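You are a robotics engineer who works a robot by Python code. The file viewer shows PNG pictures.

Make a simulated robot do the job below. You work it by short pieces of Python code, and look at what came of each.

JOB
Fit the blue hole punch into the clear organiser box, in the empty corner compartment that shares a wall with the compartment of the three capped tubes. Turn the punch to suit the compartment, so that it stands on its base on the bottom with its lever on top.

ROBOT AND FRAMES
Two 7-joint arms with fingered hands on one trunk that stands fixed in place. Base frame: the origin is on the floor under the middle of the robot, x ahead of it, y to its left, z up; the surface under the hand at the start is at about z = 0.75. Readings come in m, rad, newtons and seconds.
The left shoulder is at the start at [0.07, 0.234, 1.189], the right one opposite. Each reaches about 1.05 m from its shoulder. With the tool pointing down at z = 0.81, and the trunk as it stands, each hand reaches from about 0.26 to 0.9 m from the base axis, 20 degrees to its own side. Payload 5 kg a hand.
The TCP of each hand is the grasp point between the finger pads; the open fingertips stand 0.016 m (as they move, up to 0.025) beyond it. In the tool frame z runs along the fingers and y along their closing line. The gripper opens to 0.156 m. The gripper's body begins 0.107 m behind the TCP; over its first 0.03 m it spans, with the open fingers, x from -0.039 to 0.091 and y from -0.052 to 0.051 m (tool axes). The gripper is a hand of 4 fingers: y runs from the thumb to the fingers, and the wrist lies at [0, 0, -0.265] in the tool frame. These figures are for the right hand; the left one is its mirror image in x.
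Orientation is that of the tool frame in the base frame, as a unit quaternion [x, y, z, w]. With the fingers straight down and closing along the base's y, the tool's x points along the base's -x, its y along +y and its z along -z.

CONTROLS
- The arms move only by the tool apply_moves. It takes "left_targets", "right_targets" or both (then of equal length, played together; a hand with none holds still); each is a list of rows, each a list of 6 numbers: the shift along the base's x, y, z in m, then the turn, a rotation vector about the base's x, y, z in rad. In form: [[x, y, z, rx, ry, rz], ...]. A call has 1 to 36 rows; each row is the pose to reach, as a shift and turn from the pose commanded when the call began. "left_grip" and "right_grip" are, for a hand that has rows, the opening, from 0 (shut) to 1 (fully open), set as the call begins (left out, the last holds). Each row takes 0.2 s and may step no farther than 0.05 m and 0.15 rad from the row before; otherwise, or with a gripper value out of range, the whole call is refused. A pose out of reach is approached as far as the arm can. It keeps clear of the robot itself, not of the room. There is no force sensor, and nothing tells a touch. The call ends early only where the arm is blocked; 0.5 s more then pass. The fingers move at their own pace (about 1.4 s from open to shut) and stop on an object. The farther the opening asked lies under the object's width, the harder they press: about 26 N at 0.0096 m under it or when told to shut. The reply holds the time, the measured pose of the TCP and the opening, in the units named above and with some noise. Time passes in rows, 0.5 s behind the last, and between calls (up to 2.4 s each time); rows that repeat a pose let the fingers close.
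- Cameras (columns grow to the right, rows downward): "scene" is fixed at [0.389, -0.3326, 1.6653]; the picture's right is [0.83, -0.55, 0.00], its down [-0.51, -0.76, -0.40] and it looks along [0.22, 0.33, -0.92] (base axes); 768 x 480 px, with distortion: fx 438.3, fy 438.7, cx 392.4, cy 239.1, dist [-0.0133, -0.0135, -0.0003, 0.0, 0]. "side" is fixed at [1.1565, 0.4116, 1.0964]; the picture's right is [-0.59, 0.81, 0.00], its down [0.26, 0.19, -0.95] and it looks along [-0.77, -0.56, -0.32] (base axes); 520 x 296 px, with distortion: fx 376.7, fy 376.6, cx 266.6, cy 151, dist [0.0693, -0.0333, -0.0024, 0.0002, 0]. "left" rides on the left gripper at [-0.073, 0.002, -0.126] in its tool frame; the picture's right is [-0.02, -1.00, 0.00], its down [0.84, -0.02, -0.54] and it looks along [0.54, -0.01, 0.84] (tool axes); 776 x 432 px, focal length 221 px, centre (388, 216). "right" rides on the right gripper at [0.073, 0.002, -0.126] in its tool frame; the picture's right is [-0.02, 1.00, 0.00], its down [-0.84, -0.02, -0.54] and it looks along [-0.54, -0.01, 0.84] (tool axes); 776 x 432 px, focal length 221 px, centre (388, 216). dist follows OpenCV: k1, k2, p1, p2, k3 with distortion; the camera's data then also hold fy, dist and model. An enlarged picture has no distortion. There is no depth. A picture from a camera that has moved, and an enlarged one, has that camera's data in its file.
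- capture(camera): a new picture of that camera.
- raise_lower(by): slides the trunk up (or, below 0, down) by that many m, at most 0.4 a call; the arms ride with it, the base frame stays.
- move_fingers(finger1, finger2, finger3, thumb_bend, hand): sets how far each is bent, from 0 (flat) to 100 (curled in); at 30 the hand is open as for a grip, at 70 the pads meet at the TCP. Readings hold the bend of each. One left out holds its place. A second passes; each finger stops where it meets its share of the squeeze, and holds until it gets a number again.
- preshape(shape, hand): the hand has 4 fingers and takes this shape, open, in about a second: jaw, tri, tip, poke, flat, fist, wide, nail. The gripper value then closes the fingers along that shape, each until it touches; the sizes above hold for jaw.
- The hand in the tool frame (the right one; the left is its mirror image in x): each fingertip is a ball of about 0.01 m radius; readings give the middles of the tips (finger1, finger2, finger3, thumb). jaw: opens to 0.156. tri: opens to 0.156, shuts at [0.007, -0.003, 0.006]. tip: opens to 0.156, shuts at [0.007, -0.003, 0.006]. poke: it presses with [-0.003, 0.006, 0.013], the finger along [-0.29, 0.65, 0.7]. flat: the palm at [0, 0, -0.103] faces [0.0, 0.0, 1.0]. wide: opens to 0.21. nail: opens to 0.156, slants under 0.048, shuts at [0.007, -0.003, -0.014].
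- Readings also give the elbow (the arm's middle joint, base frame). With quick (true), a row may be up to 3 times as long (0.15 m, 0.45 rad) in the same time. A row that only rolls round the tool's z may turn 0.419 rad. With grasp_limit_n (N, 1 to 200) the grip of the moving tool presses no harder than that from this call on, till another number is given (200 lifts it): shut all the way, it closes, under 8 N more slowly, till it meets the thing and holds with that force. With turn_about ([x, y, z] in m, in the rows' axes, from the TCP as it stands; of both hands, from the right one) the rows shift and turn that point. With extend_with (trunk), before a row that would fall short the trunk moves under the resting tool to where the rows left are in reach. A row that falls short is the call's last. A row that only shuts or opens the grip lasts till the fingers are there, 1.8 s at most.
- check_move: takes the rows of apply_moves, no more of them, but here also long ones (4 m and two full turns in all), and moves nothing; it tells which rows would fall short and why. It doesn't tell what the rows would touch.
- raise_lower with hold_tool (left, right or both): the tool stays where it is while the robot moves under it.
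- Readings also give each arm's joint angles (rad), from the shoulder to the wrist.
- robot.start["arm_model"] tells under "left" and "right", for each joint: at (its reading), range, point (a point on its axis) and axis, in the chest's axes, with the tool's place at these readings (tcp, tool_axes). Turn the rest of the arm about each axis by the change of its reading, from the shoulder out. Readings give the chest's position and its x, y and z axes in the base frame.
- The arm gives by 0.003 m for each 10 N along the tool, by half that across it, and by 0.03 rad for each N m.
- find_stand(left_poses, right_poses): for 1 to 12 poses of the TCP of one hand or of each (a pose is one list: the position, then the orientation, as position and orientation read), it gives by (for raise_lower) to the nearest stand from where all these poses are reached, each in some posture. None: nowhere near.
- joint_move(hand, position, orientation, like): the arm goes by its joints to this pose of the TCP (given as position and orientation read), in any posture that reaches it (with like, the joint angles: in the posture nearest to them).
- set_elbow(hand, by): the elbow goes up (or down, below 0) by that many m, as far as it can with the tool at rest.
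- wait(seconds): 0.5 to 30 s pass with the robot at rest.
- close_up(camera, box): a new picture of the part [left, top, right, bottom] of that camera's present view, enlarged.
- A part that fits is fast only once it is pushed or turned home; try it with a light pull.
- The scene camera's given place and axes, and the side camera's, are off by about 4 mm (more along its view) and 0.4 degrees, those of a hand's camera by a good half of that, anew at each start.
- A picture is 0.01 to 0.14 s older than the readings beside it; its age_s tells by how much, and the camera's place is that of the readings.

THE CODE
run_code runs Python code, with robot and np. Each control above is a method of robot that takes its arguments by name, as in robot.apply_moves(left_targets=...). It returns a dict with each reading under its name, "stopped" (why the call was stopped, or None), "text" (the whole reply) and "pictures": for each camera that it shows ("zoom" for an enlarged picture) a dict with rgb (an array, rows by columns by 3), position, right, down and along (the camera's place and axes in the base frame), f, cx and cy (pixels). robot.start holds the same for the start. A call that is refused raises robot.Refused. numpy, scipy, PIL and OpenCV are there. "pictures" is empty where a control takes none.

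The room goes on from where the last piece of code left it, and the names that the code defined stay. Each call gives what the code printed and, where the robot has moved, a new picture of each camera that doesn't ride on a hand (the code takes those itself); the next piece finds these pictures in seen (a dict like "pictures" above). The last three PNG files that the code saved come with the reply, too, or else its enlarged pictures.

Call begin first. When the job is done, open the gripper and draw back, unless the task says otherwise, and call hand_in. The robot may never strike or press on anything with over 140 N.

Request:
begin()

```text
The code runs in /workdir/runs/start0.
time: 0.0
left_position: [0.7462, 0.1693, 1.0077]
left_orientation: [0.001, 1.0, 0.0, 0.0]
left_grip_width: 0.156
left_shape: jaw
left_bend: [30.0, 30.0, 30.0, 30.0]
left_fingertips: [[-0.0222, 0.0881, 0.0061], [0.0217, 0.0881, 0.0064], [0.0213, -0.0886, 0.0067], [-0.0219, -0.0879, 0.0062]]
left_joint angles: [1.253, 0.426, -0.888, 1.351, 1.129, -2.011, 2.297]
left_elbow: [0.394, 0.3552, 1.1089]
right_position: [0.6742, -0.3, 0.9924]
right_orientation: [0.0, 1.0, 0.0, 0.0]
right_grip_width: 0.1559
right_shape: jaw
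right_bend: [30.0, 30.0, 30.0, 30.0]
right_fingertips: [[0.0218, 0.0865, 0.0061], [-0.022, 0.0866, 0.0068], [-0.0222, -0.0869, 0.0064], [0.0222, -0.087, 0.0055]]
right_joint angles: [1.196, 0.834, -0.841, 1.361, -1.929, 1.937, 1.937]
right_elbow: [0.3127, -0.4763, 1.1174]
trunk travel left (down, up): [-0.575, 0.365]
chest position: [0.0008, 0.0001, 1.1888]
chest axes: [[1.0, -0.0002, -0.0002], [0.0002, 1.0, 0.0001], [0.0002, -0.0001, 1.0]]
at 0 s; pictures: scene, side
```

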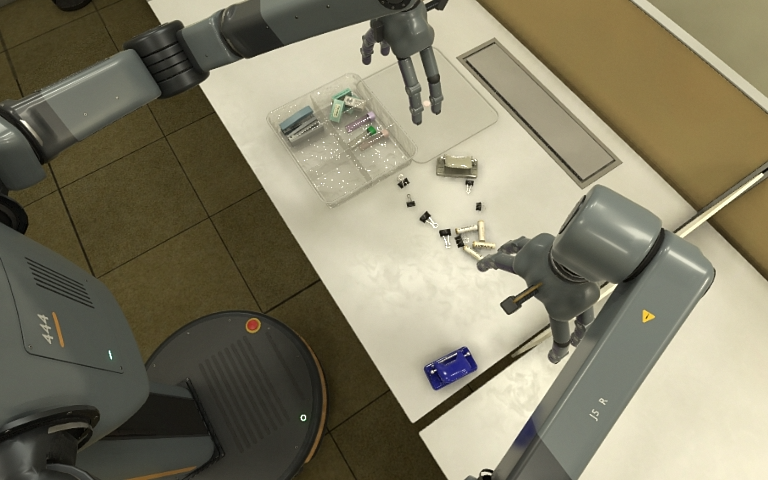

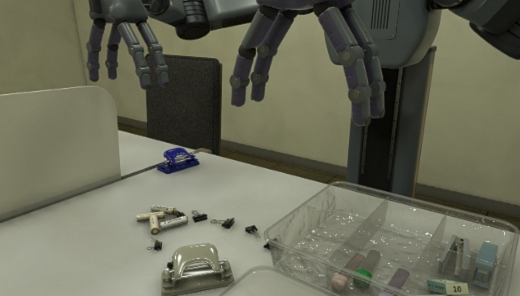

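```python
from PIL import Image
import cv2
print(robot.start.keys())
for k,v in robot.start['pictures'].items():
    print(k,{a:b for a,b in v.items() if a!='rgb'})
def sv(p,name): Image.fromarray(p['rgb']).save(name)
r=robot.close_up(camera='scene',box=[250,60,450,220]); zbox=r['pictures']['zoom']; sv(zbox,'a.png'); print(zbox['rgb'].shape,{a:b for a,b in zbox.items() if a!='rgb'})
r=robot.close_up(camera='scene',box=[400,330,510,410]); zp=r['pictures']['zoom']; sv(zp,'b.png'); print(zp['rgb'].shape,{a:b for a,b in zp.items() if a!='rgb'})
r=robot.close_up(camera='side',box=[250,160,520,296]); zs=r['pictures']['zoom']; sv(zs,'c.png')
print(robot.start['arm_model'])
```

```text
dict_keys(['stopped', 'text', 'time', 'left_position', 'left_orientation', 'left_grip_width', 'left_shape', 'left_bend', 'left_fingertips', 'left_joint angles', 'left_elbow', 'right_position', 'right_orientation', 'right_grip_width', 'right_shape', 'right_bend', 'right_fingertips', 'right_joint angles', 'right_elbow', 'trunk travel left (down, up)', 'chest position', 'chest axes', 'pictures', 'arm_model'])
scene {'position': array([ 0.389 , -0.3326,  1.6653]), 'right': array([ 0.8324, -0.5542,  0.    ]), 'down': array([-0.5091, -0.7647, -0.3951]), 'along': array([ 0.219 ,  0.3289, -0.9186]), 'f': 438.3, 'cx': 392.4, 'cy': 239.1, 'fy': 438.7, 'dist': array([-0.0133, -0.0135, -0.0003,  0.    ,  0.    ]), 'model': 'radial', 'age_s': 0.042}
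right {'position': array([ 0.6   , -0.2979,  1.1185]), 'right': array([2.430e-02, 9.997e-01, 4.000e-04]), 'down': array([ 0.8385, -0.0206,  0.5444]), 'along': array([ 0.5442, -0.0129, -0.8389]), 'f': 220.9, 'cx': 388.0, 'cy': 216.0, 'age_s': 0.04}
left {'position': array([0.82  , 0.1717, 1.1347]), 'right': array([ 2.390e-02, -9.997e-01,  9.000e-04]), 'down': array([-0.8383, -0.0195,  0.5449]), 'along': array([-0.5448, -0.0137, -0.8385]), 'f': 220.9, 'cx': 388.0, 'cy': 216.0, 'age_s': 0.042}
side {'position': array([1.1565, 0.4116, 1.0964]), 'right': array([-0.5876,  0.8091,  0.    ]), 'down': array([ 0.2556,  0.1857, -0.9488]), 'along': array([-0.7677, -0.5575, -0.3159]), 'f': 376.7, 'cx': 266.6, 'cy': 151.0, 'fy': 376.6, 'dist': array([ 0.0693, -0.0333, -0.0024,  0.0002,  0.    ]), 'model': 'radial', 'age_s': 0.079}
(480, 768, 3) {'position': array([ 0.389 , -0.3326,  1.6653]), 'right': array([ 0.8324, -0.5542,  0.    ]), 'down': array([-0.5091, -0.7647, -0.3951]), 'along': array([ 0.219 ,  0.3289, -0.9186]), 'f': 1309.4, 'cx': 511.3, 'cy': 536.8, 'age_s': 0.042}
(480, 768, 3) {'position': array([ 0.389 , -0.3326,  1.6653]), 'right': array([ 0.8324, -0.5542,  0.    ]), 'down': array([-0.5091, -0.7647, -0.3951]), 'along': array([ 0.219 ,  0.3289, -0.9186]), 'f': 2611.9, 'cx': 9.6, 'cy': -541.9, 'age_s': 0.042}
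{'left': {'at': [1.25315, 0.42516, -0.8882, 1.35158, 1.12958, -2.0101, 2.29598], 'range': [[-1.15192, 2.96706], [-0.40143, 2.56563], [-2.56563, 2.56563], [0.03491, 2.51327], [-2.86234, 2.86234], [-2.00713, 2.00713], [-3.00197, 3.00197]], 'point': [[0.0698, 0.1571, 0.0001], [0.0698, 0.2337, 0.0001], [0.161, 0.2772, -0.0299], [0.3903, 0.3554, -0.0835], [0.5061, 0.2925, -0.0386], [0.7456, 0.1707, 0.0837], [0.7457, 0.1707, 0.0287]], 'axis': [[0.0, -1.0, 0.0001], [0.3122, 0.0001, 0.95], [-0.8655, -0.4124, 0.2844], [0.0049, -0.5747, -0.8184], [-0.6771, 0.6003, -0.4256], [-0.6633, -0.7484, -0.0003], [-0.0005, 0.0, 1.0]], 'slides': [False, False, False, False, False, False, False], 'tcp': [0.7458, 0.1707, -0.1809], 'tool_axes': [[-1.0, 0.0, -0.0005], [0.0, 1.0, 0.0], [0.0005, 0.0, -1.0]]}, 'right': {'at': [1.1959, 0.83497, -0.84055, 1.36083, -1.92911, 1.93697, 1.93749], 'range': [[-1.15192, 2.96706], [-0.40143, 2.56563], [-2.56563, 2.56563], [0.03491, 2.51327], [-2.86234, 2.86234], [-2.00713, 2.00713], [-3.00197, 3.00197]], 'point': [[0.0698, -0.1569, 0.0001], [0.0698, -0.2335, 0.0001], [0.1356, -0.3116, -0.0258], [0.3141, -0.4776, -0.0724], [0.4469, -0.4596, -0.0347], [0.673, -0.3001, 0.0682], [0.673, -0.3001, 0.0132]], 'axis': [[0.0, -1.0, 0.0001], [-0.366, -0.0001, -0.9306], [0.6246, -0.7413, -0.2456], [-0.1875, -0.4476, 0.8744], [0.8716, 0.3346, 0.3582], [-0.3584, 0.9336, -0.0001], [0.0002, -0.0001, -1.0]], 'slides': [False, False, False, False, False, False, False], 'tcp': [0.6731, -0.3001, -0.1964], 'tool_axes': [[-1.0, 0.0002, -0.0002], [0.0002, 1.0, -0.0001], [0.0002, -0.0001, -1.0]]}}
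at 0 s; pictures: a.png, b.png, c.png
```

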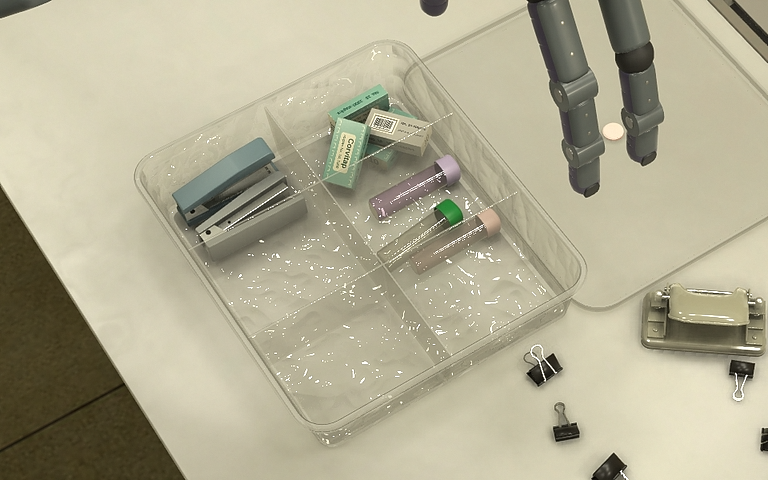

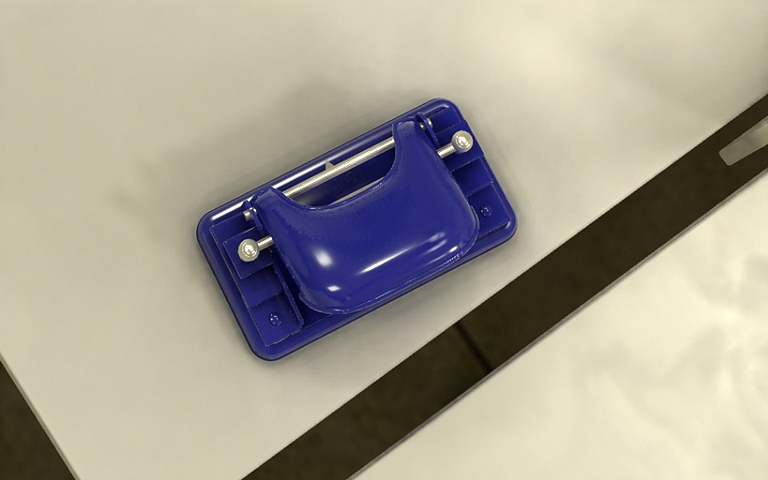

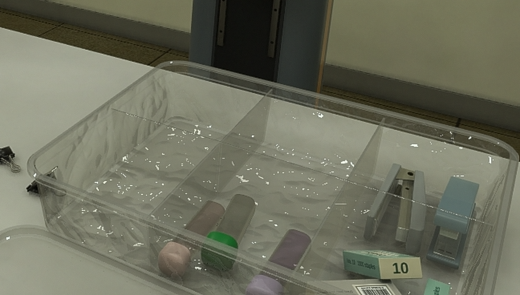

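```python
from scipy.spatial.transform import Rotation as R
def ray(p,u,v):
    if 'dist' in p and p.get('dist') is not None:
        K=np.array([[p['f'],0,p['cx']],[0,p.get('fy',p['f']),p['cy']],[0,0,1.]])
        x,y=cv2.undistortPoints(np.array([[[u,v]]],float),K,np.array(p['dist'],float))[0,0]
    else:
        x=(u-p['cx'])/p['f']; y=(v-p['cy'])/p['f']
    d=np.array(p['along'])+x*np.array(p['right'])+y*np.array(p['down'])
    return np.array(p['position']),d/np.linalg.norm(d)
def bp(p,u,v,z):
    o,d=ray(p,u,v); return o+d*(z-o[2])/d[2]
def proj(p,X):
    X=np.array(X,float)-p['position']; c=np.array([X@p['right'],X@p['down'],X@p['along']])
    if 'dist' in p:
        K=np.array([[p['f'],0,p['cx']],[0,p.get('fy',p['f']),p['cy']],[0,0,1.]])
        return cv2.projectPoints(c[None],np.zeros(3),np.zeros(3),K,np.array(p['dist'],float))[0][0,0]
    return np.array([p['cx']+p['f']*c[0]/c[2],p['cy']+p['f']*c[1]/c[2]])
def tri(*obs):
    A=np.zeros((3,3));b=np.zeros(3)
    for p,u,v in obs:
        o,d=ray(p,u,v);M=np.eye(3)-np.outer(d,d);A+=M;b+=M@o
    X=np.linalg.solve(A,b)
    return X,[round(float(np.linalg.norm(np.cross(X-ray(p,u,v)[0],ray(p,u,v)[1]))),4) for p,u,v in obs]
np.set_printoptions(precision=4,suppress=True)
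for uv in [(190,215),(445,92),(525,232),(262,368)]: print(bp(zp,*uv,0.757))
for uv in [(128,168),(392,33),(595,275),(322,440)]: print(bp(zbox,*uv,0.81))
pl=robot.capture(camera='left')['pictures']['left']; pr=robot.capture(camera='right')['pictures']['right']
sv(pl,'a.png');sv(pr,'b.png')
zs2=robot.close_up(camera='side',box=[140,130,220,185])['pictures']['zoom']; sv(zs2,'c.png')
```

```text
[ 0.5024 -0.2719  0.757 ]
[ 0.5987 -0.287   0.757 ]
[ 0.5928 -0.3388  0.757 ]
[ 0.494  -0.3249  0.757 ]
[0.5148 0.4159 0.81  ]
[0.7673 0.419  0.81  ]
[0.77   0.1221 0.81  ]
[0.5201 0.1151 0.81  ]
at 0 s; pictures: a.png, b.png, c.png
```

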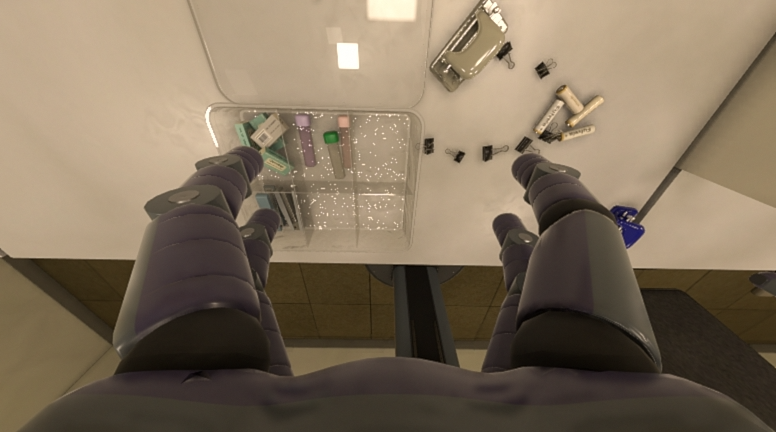

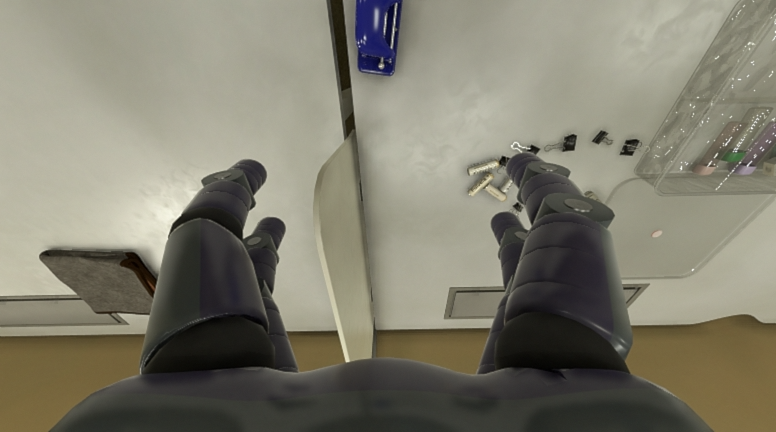

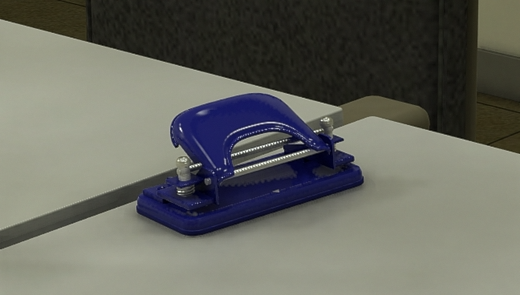

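```python
zl=robot.close_up(camera='left',box=[270,90,450,260])['pictures']['zoom']; sv(zl,'a.png')
zb2=robot.close_up(camera='scene',box=[325,105,430,195])['pictures']['zoom']; sv(zb2,'b.png')
zs3=robot.close_up(camera='side',box=[255,170,420,296])['pictures']['zoom']; sv(zs3,'c.png')
```

```text
at 0 s; pictures: a.png, b.png, c.png
```

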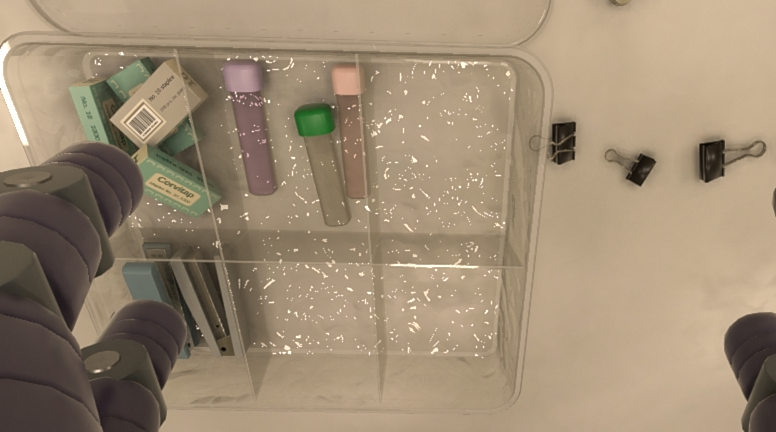

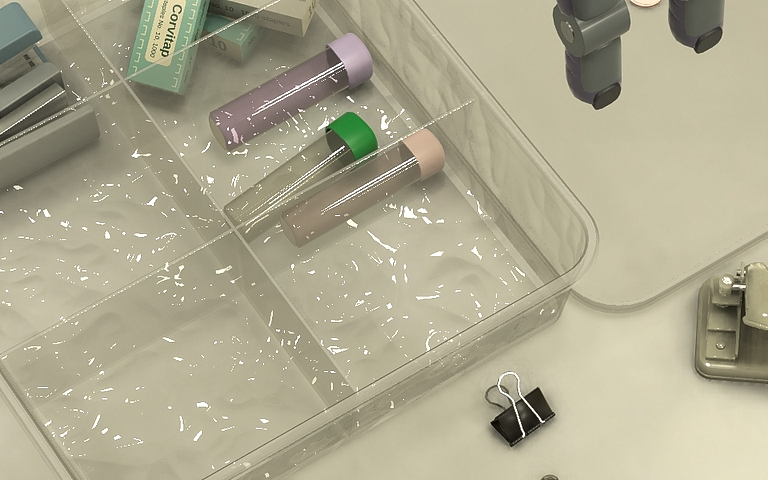

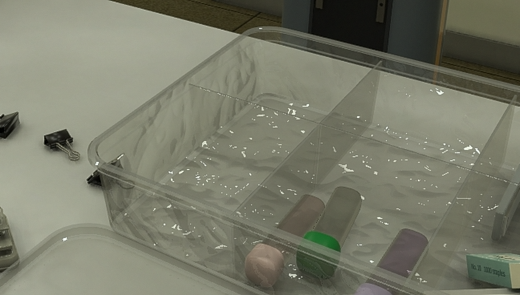

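```python
print('cross',tri((zb2,233,231),(zl,374,264)))
print('cross far end',tri((zb2,473,100),(zl,357,53),(zs3,238,210)))
print('long end',tri((zb2,355,392),(zl,522,267),(zs3,188,85)))
print('cross near end',tri((zbox,253,337),(zl,381,402),(zs3,381,62)))
print('rim corner',tri((zb2,598,247),(zl,541,58),(zs3,88,152)))
print('green cap',tri((zb2,352,135),(zl,314,119),(zs3,320,255)))
print('pink cap',tri((zb2,424,152),(zl,349,79),(zs3,265,263)))
print('floor corner',tri((zb2,545,300),(zl,514,64)))
# punch
print('ball1',tri((zp,462,141),(zs2,183,161)))
print('ball2',tri((zp,248,249),(zs2,326,121)))
print('ball1 r',tri((zp,462,141),(zs2,183,161),(pr,381,66)))
```

```text
cross (array([0.6418, 0.2273, 0.796 ]), [0.003, 0.003])
cross far end (array([0.7694, 0.2263, 0.8042]), [0.0034, 0.0054, 0.0033])
long end (array([0.643 , 0.1254, 0.8009]), [0.004, 0.0031, 0.0024])
cross near end (array([0.5235, 0.2252, 0.8015]), [0.0014, 0.0018, 0.0015])
rim corner (array([0.7705, 0.1269, 0.8071]), [0.0042, 0.0045, 0.0019])
green cap (array([0.727 , 0.2627, 0.7663]), [0.0037, 0.0038, 0.0014])
pink cap (array([0.7507, 0.2384, 0.7641]), [0.0032, 0.0039, 0.0016])
floor corner (array([0.7582, 0.1408, 0.7536]), [0.0075, 0.0075])
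ball1 (array([ 0.5899, -0.3053,  0.7797]), [0.002, 0.002])
ball2 (array([ 0.5107, -0.2942,  0.7799]), [0.0022, 0.0022])
ball1 r (array([ 0.5909, -0.3056,  0.7796]), [0.0029, 0.0011, 0.002])
at 0 s; pictures: none, as the robot has not moved
```

```python
sc=robot.start['pictures']['scene']; sd=robot.start['pictures']['side']
print(bp(pr,353,130,0.75),bp(sd,121,179,0.75))
for uv in [(117,115),(95,87),(0,93)]:
    o,d=ray(sd,*uv); print(o+d*(-0.345-o[1])/d[1])
def qdown(yaw): return (R.from_rotvec([0,0,yaw])*R.from_quat([0,1,0,0]))
for s in (1,-1):
    for tgt in ([0.55,-0.305,0.79],[0.70,0.18,0.79]):
        d=np.array(tgt)-np.array([0.6742,-0.3,0.9924])
        print(s,tgt,robot.check_move(right_targets=[[-0.12,0,0,0,0,0],[-0.12,0,0,0,0,s*np.pi/2],[d[0],d[1],0,0,0,s*np.pi/2],[*d,0,0,s*np.pi/2]])['text'])
```

```text
[ 0.675  -0.3552  0.75  ] [ 0.6867 -0.3542  0.75  ]
[ 0.6813 -0.345   0.9045]
[ 0.722  -0.345   0.9712]
[ 0.8913 -0.345   0.9808]
1 [0.55, -0.305, 0.79] every row is in reach
right fingertips at the last pose, as now bent (base frame): [[0.462, -0.327, 0.784], [0.462, -0.283, 0.784], [0.636, -0.283, 0.784], [0.636, -0.327, 0.784]]
1 [0.7, 0.18, 0.79] right hand would fall short: row 3, 4 (row 3: the arm would meet the other arm; short by 0.138 m and 0.0 rad; another posture of the arm reaches the last pose; with extend_with the robot looks for a place from which the rows are in reach)
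right fingertips at the last pose, as now bent (base frame): [[0.612, 0.158, 0.784], [0.612, 0.202, 0.784], [0.786, 0.202, 0.784], [0.786, 0.158, 0.784]]
-1 [0.55, -0.305, 0.79] right hand would fall short: row 2, 3, 4 (row 2: joint 6, 7 at its end (1 is at the shoulder); short by 0.001 m and 0.663 rad; another posture of the arm reaches the last pose; with extend_with the robot looks for a place from which the rows are in reach)
right fingertips at the last pose, as now bent (base frame): [[0.636, -0.283, 0.784], [0.636, -0.327, 0.784], [0.462, -0.327, 0.784], [0.462, -0.283, 0.784]]
-1 [0.7, 0.18, 0.79] right hand would fall short: row 2, 3, 4 (row 2: joint 6, 7 at its end (1 is at the shoulder); short by 0.001 m and 0.663 rad; another posture of the arm reaches the last pose; with extend_with the robot looks for a place from which the rows are in reach)
right fingertips at the last pose, as now bent (base frame): [[0.786, 0.202, 0.784], [0.786, 0.158, 0.784], [0.612, 0.158, 0.784], [0.612, 0.202, 0.784]]
at 0 s; pictures: scene, side
```

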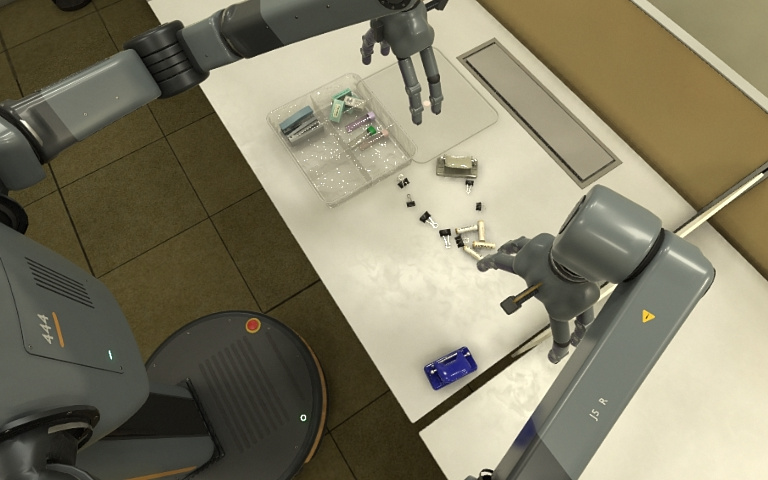

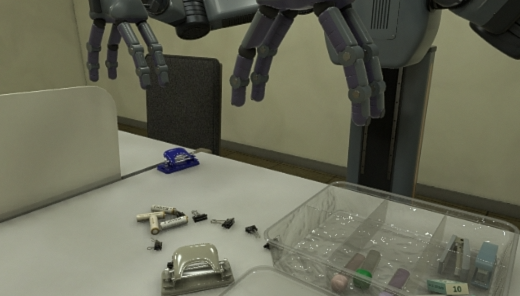

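```python
cmd={'right':[np.array([0.6737,-0.3,0.9924]),qdown(0)],'left':[np.array([0.7462,0.170,1.0077]),qdown(0)]}
last=None
def rows_to(hand,pos,rot,step=0.03,astep=0.12,hold=0):
    p0,r0=cmd[hand]
    d=np.array(pos,float)-p0; rv=(rot*r0.inv()).as_rotvec()
    n=max(1,int(np.ceil(max(np.linalg.norm(d)/step,np.linalg.norm(rv)/astep)-1e-9)))
    rows=[[*(d*(i/n)),*(rv*(i/n))] for i in range(1,n+1)]
    return [[float(x) for x in r] for r in rows+[rows[-1]]*hold]
def show(r,hand):
    print('t',r['time'],'stopped',r['stopped'],'pos',r[hand+'_position'],'q',r[hand+'_orientation'],'w',r[hand+'_grip_width'],'bend',r[hand+'_bend'])
def go(hand,pos=None,rot=None,step=0.03,astep=0.12,hold=0,grip=None,**kw):
    global last
    if pos is None: pos=cmd[hand][0]
    if rot is None: rot=cmd[hand][1]
    rows=rows_to(hand,pos,rot,step,astep,hold)
    a={hand+'_targets':rows}
    if grip is not None: a[hand+'_grip']=grip
    r=robot.apply_moves(**a,**kw); last=r
    show(r,hand)
    err=np.linalg.norm(np.array(r[hand+'_position'])-pos)
    if r['stopped'] or err>0.008:
        print('!!',err,r['text'])
        cmd[hand]=[np.array(r[hand+'_position']),R.from_quat(r[hand+'_orientation'])]
    else: cmd[hand]=[np.array(pos,float),rot]
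    return r
def cap(c): return robot.capture(camera=c)['pictures'][c]
def zoom(c,box): return robot.close_up(camera=c,box=[int(round(b)) for b in box])['pictures']['zoom']
def zoom_at(c,X,w):
    p=cap(c); u,v=proj(p,X); H,W=p['rgb'].shape[:2]; h=w*H/W
    u=np.clip(u,w/2,W-w/2); v=np.clip(v,h/2,H-h/2)
    return zoom(c,[u-w/2,v-h/2,u+w/2,v+h/2])
go('right',[0.66,-0.3,1.02])
go('right',[0.52,-0.3,1.02])
go('right',[0.50,-0.3,0.87])
PC=np.array([0.548,-0.306,0.775])
p1=cap('right'); sv(p1,'a.png')
z1=zoom_at('right',PC,200); sv(z1,'b.png')
```

```text
t 0.9 stopped None pos [0.6599, -0.2987, 1.0188] q [0.0, 1.0, 0.0, 0.001] w 0.1559 bend [30.0, 30.0, 30.0, 30.0]
t 2.4 stopped None pos [0.5194, -0.3006, 1.0195] q [0.001, 1.0, 0.0, 0.002] w 0.1559 bend [30.0, 30.0, 30.0, 30.0]
t 4.0 stopped None pos [0.4998, -0.3003, 0.8689] q [0.0, 1.0, 0.0, 0.0] w 0.1559 bend [30.0, 30.0, 30.0, 30.0]
at 4 s; pictures: scene, side, a.png, b.png
```

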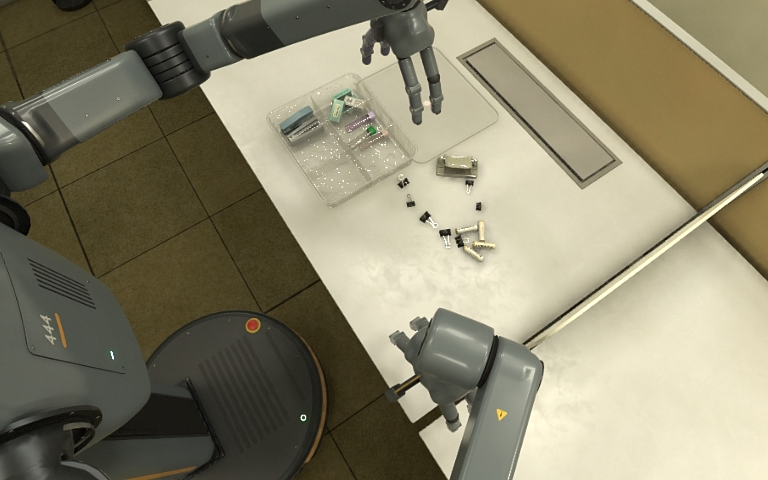

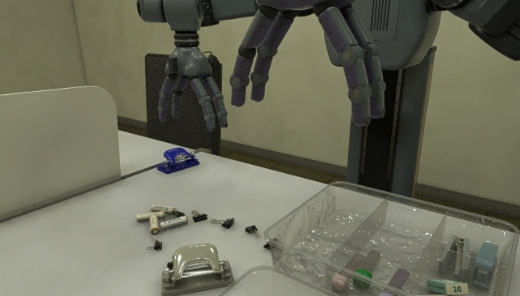

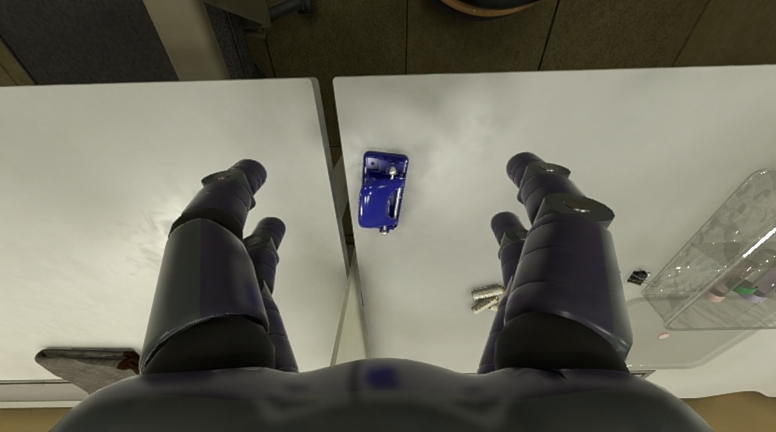

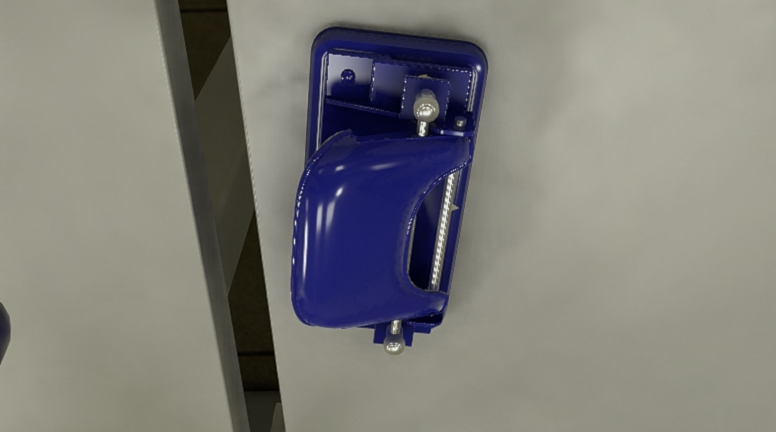

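```python
go('right',[0.545,-0.30,0.88],qdown(np.radians(82)))
p2=cap('right'); sv(p2,'a.png')
z2=zoom_at('right',PC,200); sv(z2,'b.png')
for sh in ['tri','tip','nail','jaw']:
    r=robot.preshape(shape=sh,hand='right'); print(sh,r['right_fingertips'],r['right_bend'],r['right_grip_width'])
    r=go('right',grip=0.4,hold=4); print('   ',r['right_fingertips'])
    if sh in('tri','tip'): 
        globals()['im_'+sh]=np.hstack([cap('right')['rgb'],cv2.resize(zoom('side',[130,40,290,190])['rgb'],(760,432))])
Image.fromarray(np.vstack([im_tri,im_tip])).save('c.png')
```

```text
t 6.9 stopped None pos [0.5445, -0.3006, 0.8805] q [-0.656, 0.755, -0.002, -0.003] w 0.1559 bend [30.0, 30.0, 30.0, 30.0]
tri [[0.0218, 0.0865, 0.0061], [-0.022, 0.0866, 0.0068], [-0.0222, -0.0869, 0.0064], [0.0222, -0.087, 0.0055]] [30.0, 30.0, 30.0, 30.0] 0.1559
t 10.7 stopped None pos [0.5444, -0.3005, 0.8801] q [-0.654, 0.756, -0.003, -0.001] w 0.0632 bend [54.0, 54.0, 54.0, 54.0]
    [[0.0222, 0.0408, 0.0059], [-0.0221, 0.0411, 0.006], [-0.0215, -0.0407, 0.0062], [0.0217, -0.0404, 0.0065]]
tip [[0.0214, 0.0868, 0.0059], [-0.0219, 0.0864, 0.0062], [-0.0225, -0.0873, 0.0064], [0.0217, -0.0856, 0.0064]] [31.0, 31.0, 31.0, 33.0] 0.1447
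t 14.6 stopped None pos [0.5444, -0.3005, 0.8801] q [-0.654, 0.756, -0.003, -0.001] w 0.062 bend [54.0, 54.0, 54.0, 54.0]
    [[0.0218, 0.0395, 0.0065], [-0.0221, 0.0401, 0.006], [-0.0226, -0.0412, 0.0056], [0.0223, -0.04, 0.0063]]
nail [[0.0214, 0.0872, 0.0063], [-0.0223, 0.0867, 0.0056], [-0.0224, -0.0867, 0.0061], [0.0215, -0.0871, 0.0072]] [30.0, 30.0, 30.0, 33.0] 0.1459
t 18.3 stopped None pos [0.5444, -0.3005, 0.8801] q [-0.654, 0.756, -0.003, -0.001] w 0.0618 bend [56.0, 56.0, 56.0, 42.0]
    [[0.0224, 0.0401, -0.0007], [-0.0217, 0.0391, -0.001], [-0.0219, -0.0394, -0.0012], [0.022, -0.041, -0.002]]
jaw [[0.022, 0.0883, 0.0058], [-0.0222, 0.0875, 0.006], [-0.0224, -0.0884, 0.0063], [0.0214, -0.0874, 0.0073]] [30.0, 30.0, 30.0, 32.0] 0.1468
t 22.2 stopped None pos [0.5444, -0.3005, 0.8801] q [-0.654, 0.756, -0.003, -0.001] w 0.0625 bend [54.0, 54.0, 54.0, 54.0]
    [[0.022, 0.0413, 0.0061], [-0.0222, 0.0416, 0.0064], [-0.022, -0.0406, 0.0056], [0.0223, -0.0404, 0.0064]]
at 22 s; pictures: scene, side, a.png, b.png, c.png
```

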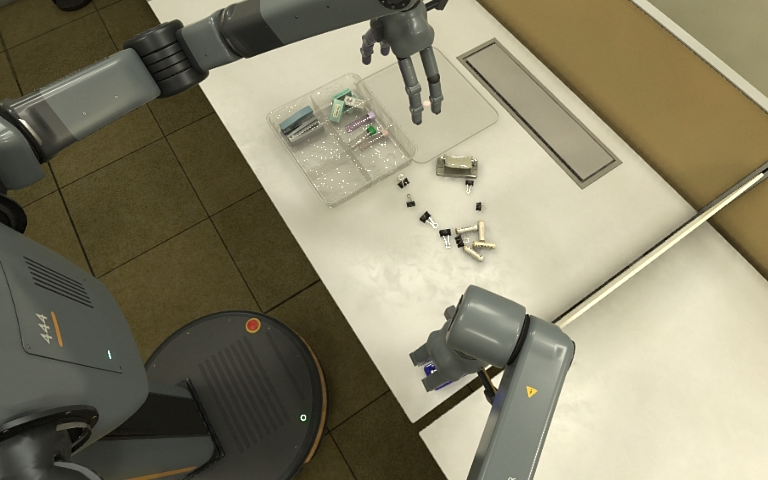

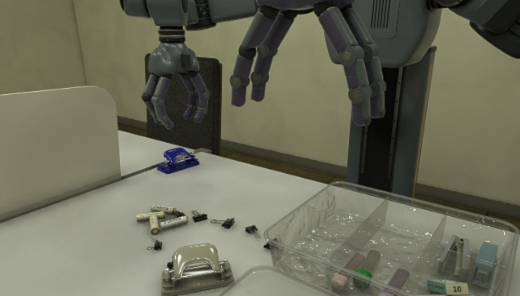

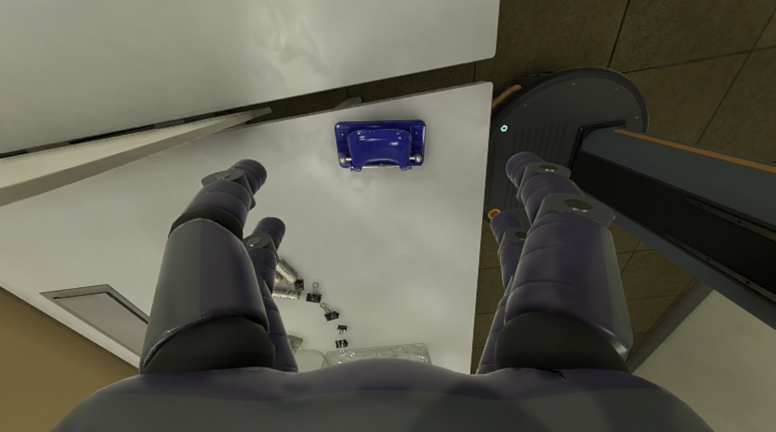

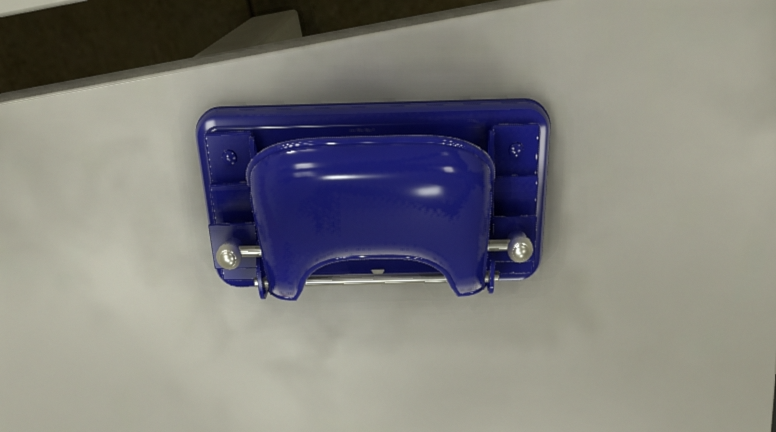

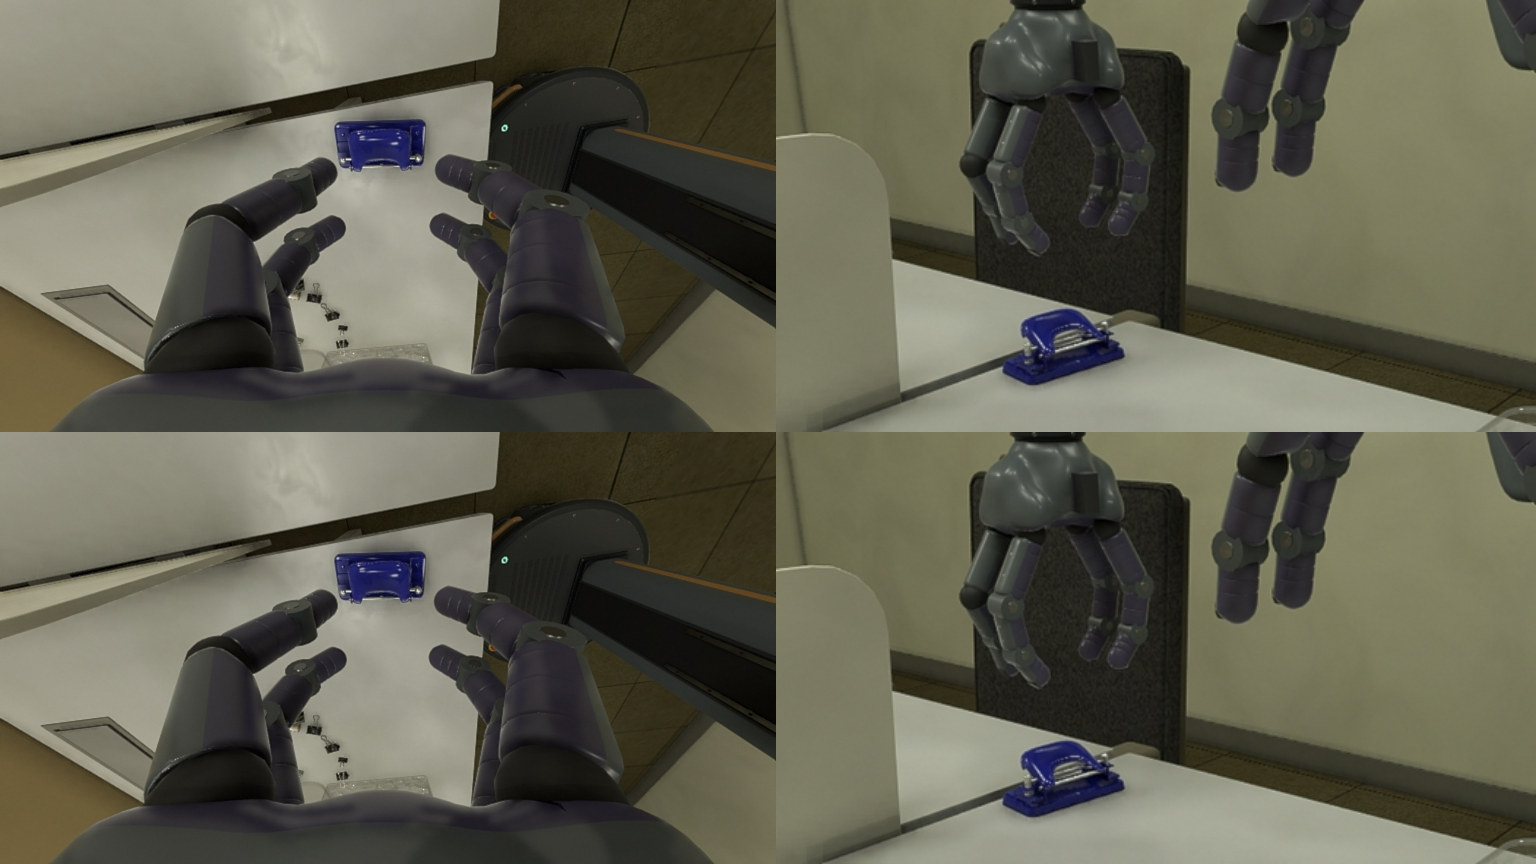

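```python
B1,e1=tri((z1,426,107),(z2,520,246)); B2,e2=tri((z1,394,344),(z2,228,256)); print(B1,e1,B2,e2)
print(tri((z1,426,107),(z2,520,246),(zp,248,249),(zs2,326,121)),tri((z1,394,344),(z2,228,256),(zp,462,141),(zs2,183,161)))
print('rivet',tri((z1,348,75),(z2,516,149)),tri((z1,348,75),(z2,516,149),(zp,276,319)))
print('hinge',tri((z1,460,124),(z2,494,276)))
print('mark',tri((z1,455,207),(z2,377,272)))
# more views
go('right',[0.545,-0.345,0.85],grip=1.0)
z3=zoom_at('right',PC,180); sv(z3,'a.png')
go('right',[0.545,-0.25,0.85])
z4=zoom_at('right',PC,220); sv(z4,'b.png')
z5=zoom('side',[150,140,206,176]); sv(z5,'c.png')
```

```text
[ 0.5131 -0.294   0.7802] [0.0006, 0.0006] [ 0.5912 -0.3049  0.7813] [0.0009, 0.0009]
(array([ 0.512 , -0.2939,  0.7803]), [0.0009, 0.0014, 0.0032, 0.0014]) (array([ 0.5908, -0.3048,  0.7805]), [0.0008, 0.0014, 0.0026, 0.0016])
rivet (array([ 0.5101, -0.3154,  0.7628]), [0.0008, 0.0008]) (array([ 0.5088, -0.3152,  0.7626]), [0.0012, 0.0019, 0.0026])
hinge (array([ 0.5207, -0.2846,  0.7743]), [0.0006, 0.0006])
mark (array([ 0.5547, -0.2854,  0.7585]), [0.0002, 0.0002])
t 23.1 stopped None pos [0.5448, -0.3469, 0.8491] q [-0.654, 0.756, -0.002, -0.001] w 0.1355 bend [33.0, 33.0, 32.0, 35.0]
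t 24.6 stopped None pos [0.5456, -0.2505, 0.8513] q [-0.655, 0.756, -0.003, -0.002] w 0.1555 bend [30.0, 30.0, 30.0, 30.0]
at 25 s; pictures: scene, side, a.png, b.png, c.png
```

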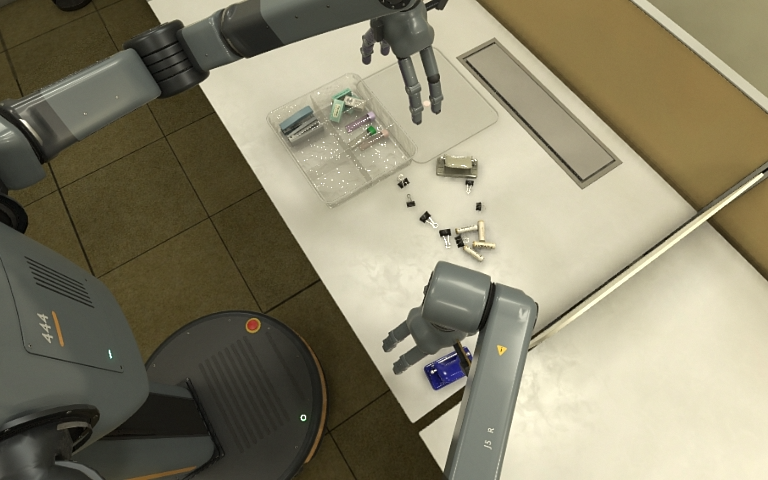

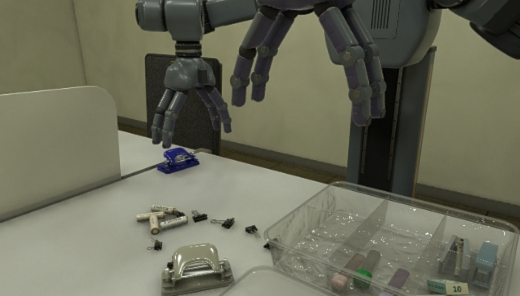

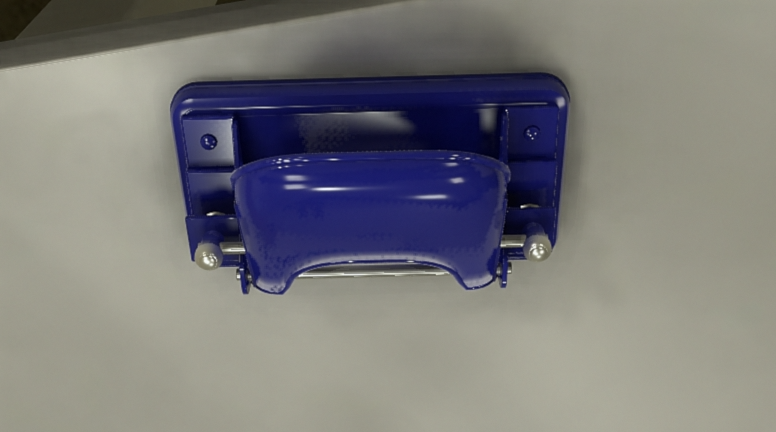

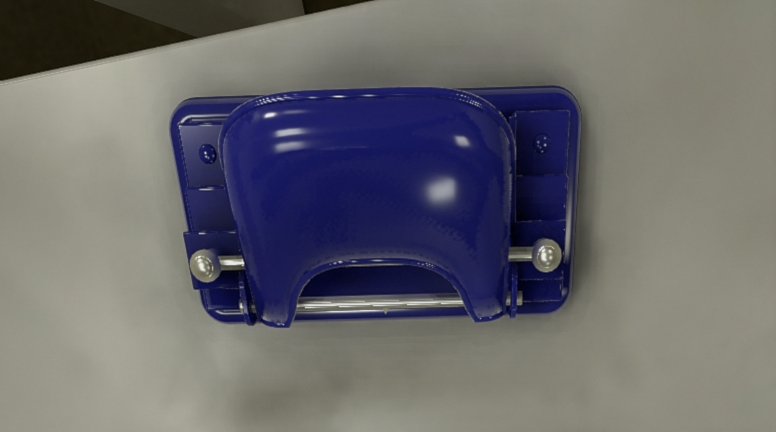

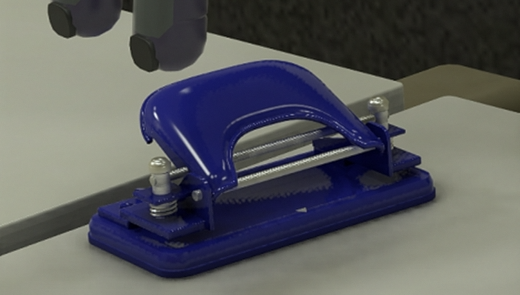

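```python
B1,e1=tri((z1,426,107),(z2,520,246),(z3,538,248),(z4,547,255)); B2,e2=tri((z1,394,344),(z2,228,256),(z3,208,256),(z4,204,265)); print(B1,e1,B2,e2)
O=(B1+B2)/2; O[2]=0.75; ang=np.arctan2(*(B2-B1)[[1,0]]); print(O,np.degrees(ang))
U=np.array([np.cos(ang),np.sin(ang),0]);V=np.array([-np.sin(ang),np.cos(ang),0])
def pf(X): X=np.array(X)-O; return np.round(1000*np.array([X@U,X@V,X[2]]),1)
def W(u,v,z): return O+(u*U+v*V+np.array([0,0,z]))/1000
def T(n,*o): X,e=tri(*o); print(n,pf(X),e)
T('rivet near',(z1,348,75),(z2,516,149),(z3,532,131),(z4,542,144))
T('rivet far',(z2,231,156),(z3,209,141),(z4,207,153))
T('lever front mid',(z2,370,136),(z3,371,151),(z4,368,89))
T('arch mid',(z2,375,258),(z3,376,263),(z4,372,260))
T('leg tip near',(z2,470,294),(z3,480,288),(z4,487,320))
T('leg tip far',(z2,285,298),(z3,270,292),(z4,274,326))
for n,uv in [('base front',(370,91)),('base back',(385,318)),('base near',(578,200)),('base far',(183,200))]:
    print(n,pf(bp(z4,*uv,0.756)))
print('front bottom z3',pf(bp(z3,371,77,0.751)))
for n,uv in [('lever side near',(510,170)),('lever side far',(222,170))]:
    print(n,pf(bp(z4,*uv,0.787)))
# side silhouettes: rays' intersection with plane u=+30 (far cheek) in z5
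def on_u(p,uv,u):
    o,d=ray(p,*uv); t=(u/1000-(o-O)@U)/(d@U); return pf(o+t*d)
print('ball',on_u(z5,(160,167),39.5))
for uv in [(143,110),(145,135),(150,142),(170,165),(195,190),(212,192),(175,120),(205,160)]: print(uv,on_u(z5,uv,31))
print('z1 cheek')
for uv in [(352,130),(335,137),(360,139),(410,137),(468,140),(305,175)]: print(uv,on_u(z1,uv,-31))
```

```text
[ 0.5133 -0.2934  0.7794] [0.0011, 0.0002, 0.0004, 0.0011] [ 0.5922 -0.3044  0.7796] [0.0013, 0.0008, 0.0005, 0.0009]
[ 0.5527 -0.2989  0.75  ] -7.902153911626592
rivet near [-39.7 -21.7  10.7] [0.0013, 0.0007, 0.0007, 0.0012]
rivet far [ 40.1 -20.9   8.5] [0.0006, 0.0004, 0.0001]
lever front mid [ -1.1 -31.2  38.3] [0.0003, 0.0008, 0.001]
arch mid [-0.3  0.6 33.7] [0.0005, 0.0003, 0.0004]
leg tip near [-26.8  16.6  21.1] [0.0002, 0.0001, 0.0002]
leg tip far [27.3 16.7 20.4] [0.0004, 0.0003, 0.0001]
base front [  0.2 -32.2   6. ]
base back [ 0.2 18.3  6. ]
base near [-50.1  -8.3   6. ]
base far [ 48.9 -11.1   6. ]
front bottom z3 [ -0.2 -33.6   1. ]
lever side near [-30.8 -16.6  37. ]
lever side far [ 30.1 -18.3  37. ]
ball [39.5 -1.8 29.3]
(143, 110) [ 31.  -23.3  40.3]
(145, 135) [ 31.  -23.5  32.1]
(150, 142) [ 31.  -20.9  30.4]
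(170, 165) [ 31.  -10.4  25.5]
(195, 190) [31.   2.7 20.8]
(212, 192) [31.  12.2 22.6]
(175, 120) [31.  -5.3 41.3]
(205, 160) [31.   9.8 32.2]
z1 cheek
(352, 130) [-31.  -20.2  29.1]
(335, 137) [-31.  -24.4  34.8]
(360, 139) [-31.  -17.7  34.4]
(410, 137) [-31.   -4.3  29.6]
(468, 140) [-31.   11.7  27.5]
(305, 175) [-31.  -29.9  58.9]
at 25 s; pictures: none, as the robot has not moved
```

```python
go('right',[0.55,-0.2,0.90])
ims=[]
def fs(r,n): print(n,r['right_fingertips'],r['right_bend'],r['right_grip_width'],r['right_shape'])
def snap(): 
    p=cap('right'); ims.append(p['rgb'][100:400,120:660]); return p
for b in (15,0):
    r=robot.move_fingers(finger1=b,finger2=b,finger3=b,thumb_bend=b,hand='right'); fs(r,b); snap()
r=robot.preshape(shape='flat',hand='right'); fs(r,'flat'); pflat=snap()
for g in (0.8,0.5,0.2):
    r=go('right',grip=g,hold=4); fs(r,g); snap()
Image.fromarray(np.vstack([np.hstack(ims[i:i+2]) for i in (0,2,4)])).save('a.png')
```

```text
t 25.7 stopped None pos [0.5486, -0.1991, 0.899] q [-0.655, 0.756, -0.002, -0.001] w 0.1555 bend [30.0, 30.0, 30.0, 30.0]
15 [[0.022, 0.106, -0.0033], [-0.0227, 0.1065, -0.0023], [-0.0213, -0.106, -0.003], [0.0221, -0.1066, -0.0028]] [15.0, 15.0, 15.0, 16.0] 0.1973 fingers
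0 [[0.0214, 0.1226, -0.0147], [-0.021, 0.1228, -0.0152], [-0.0221, -0.1229, -0.0149], [0.0223, -0.1183, -0.0145]] [0.0, 0.0, 0.0, 0.0] 0.2269 fingers
flat [[0.0213, 0.0345, 0.0205], [-0.0218, 0.0166, 0.0187], [-0.0214, -0.0158, 0.0183], [0.022, 0.0237, 0.0051]] [53.0, 62.0, 61.0, 72.0] 0.0 flat
t 34.4 stopped None pos [0.5487, -0.1989, 0.8988] q [-0.655, 0.756, -0.002, -0.001] w 0.0 bend [51.0, 65.0, 64.0, 75.0]
0.8 [[0.022, 0.0383, 0.0198], [-0.0213, 0.0109, 0.0167], [-0.0221, -0.011, 0.0171], [0.0223, 0.0263, 0.0036]] [51.0, 65.0, 64.0, 75.0] 0.0 flat
t 40.4 stopped None pos [0.5487, -0.1989, 0.8988] q [-0.655, 0.756, -0.002, -0.001] w 0.0 bend [51.0, 65.0, 64.0, 75.0]
0.5 [[0.022, 0.0383, 0.0198], [-0.0213, 0.0109, 0.0167], [-0.0221, -0.011, 0.0171], [0.0223, 0.0263, 0.0036]] [51.0, 65.0, 64.0, 75.0] 0.0 flat
t 46.4 stopped None pos [0.5487, -0.1989, 0.8988] q [-0.655, 0.756, -0.002, -0.001] w 0.0 bend [51.0, 65.0, 64.0, 75.0]
0.2 [[0.022, 0.0383, 0.0198], [-0.0213, 0.0109, 0.0167], [-0.0221, -0.011, 0.0171], [0.0223, 0.0263, 0.0036]] [51.0, 65.0, 64.0, 75.0] 0.0 flat
at 46 s; pictures: scene, side, a.png
```

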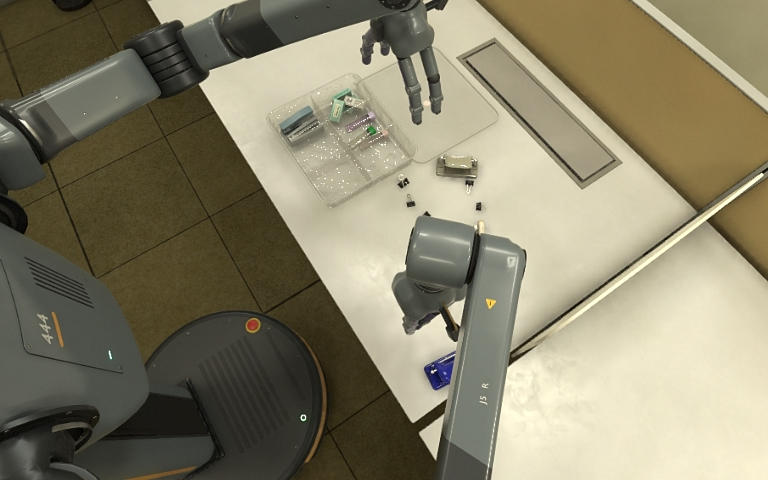

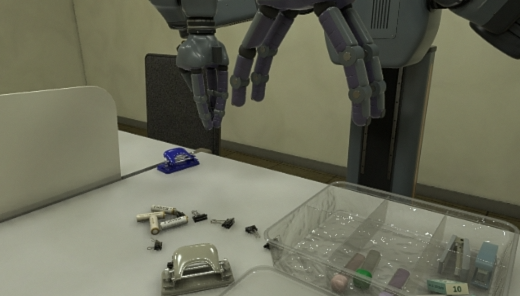

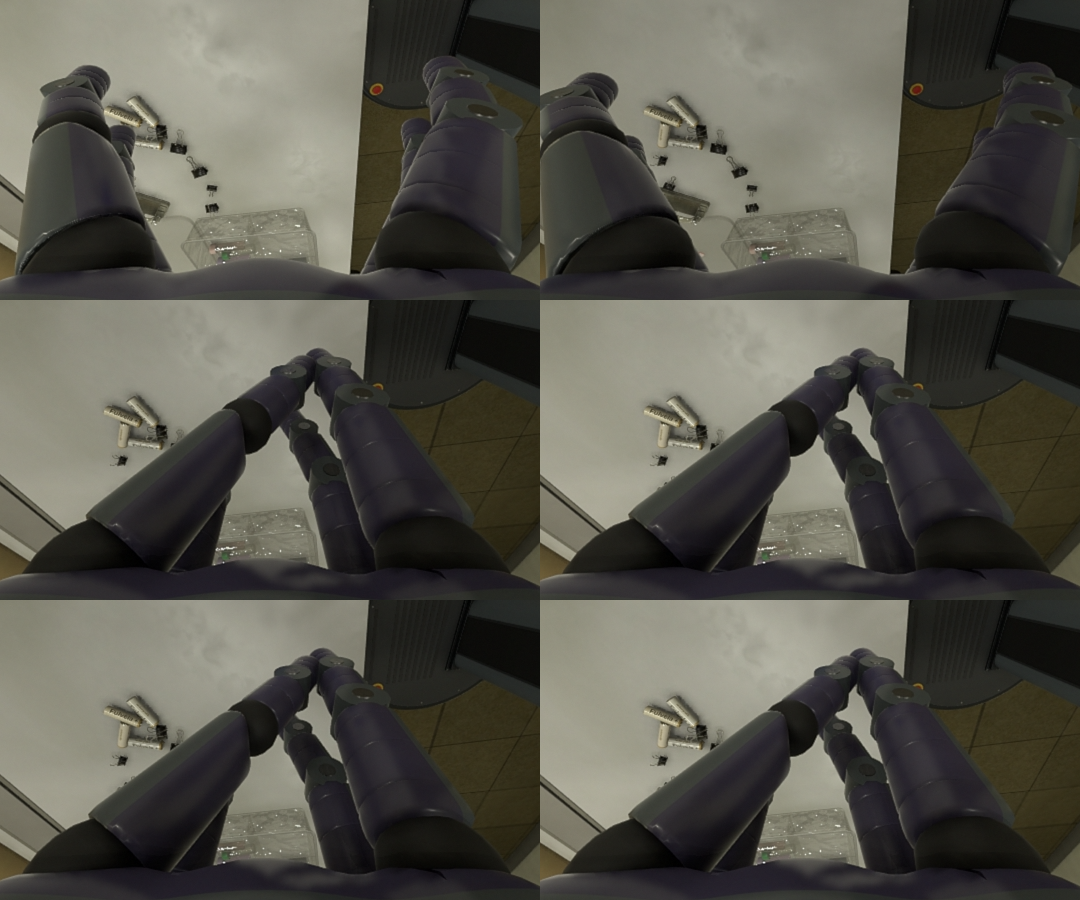

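```python
r=robot.preshape(shape='jaw',hand='right'); fs(r,'jaw')
go('right',[0.62,-0.05,0.90],qdown(np.radians(126)))
prof={}
for g in (0.40,0.2):
    r=go('right',grip=g,hold=5); fs(r,g)
    prof[g]=(r,zoom_at('side',cmd['right'][0]+[0,0,0.045],170),cap('right'))
sv(prof[0.4][1],'a.png'); sv(prof[0.2][1],'b.png'); sv(prof[0.4][2],'c.png')
```

```text
jaw [[0.0215, 0.0858, 0.0074], [-0.0221, 0.0852, 0.0076], [-0.022, -0.0844, 0.0071], [0.0219, -0.0813, 0.0096]] [31.0, 31.0, 31.0, 31.0] 0.1551 jaw
t 49.2 stopped None pos [0.6191, -0.0494, 0.9] q [0.891, -0.453, 0.001, 0.001] w 0.1555 bend [30.0, 30.0, 30.0, 30.0]
t 52.4 stopped None pos [0.6186, -0.0496, 0.9002] q [0.891, -0.454, 0.0, -0.001] w 0.062 bend [54.0, 54.0, 54.0, 54.0]
0.4 [[0.0215, 0.0395, 0.0057], [-0.0214, 0.041, 0.0057], [-0.0222, -0.0402, 0.0069], [0.0222, -0.0398, 0.0061]] [54.0, 54.0, 54.0, 54.0] 0.062 jaw
t 54.6 stopped None pos [0.6186, -0.0496, 0.9002] q [0.891, -0.454, 0.0, -0.001] w 0.0313 bend [62.0, 62.0, 62.0, 62.0]
0.2 [[0.0215, 0.0249, 0.006], [-0.0217, 0.0256, 0.006], [-0.0214, -0.0252, 0.005], [0.0217, -0.0244, 0.0059]] [62.0, 62.0, 62.0, 62.0] 0.0313 jaw
at 55 s; pictures: scene, side, a.png, b.png, c.png
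```

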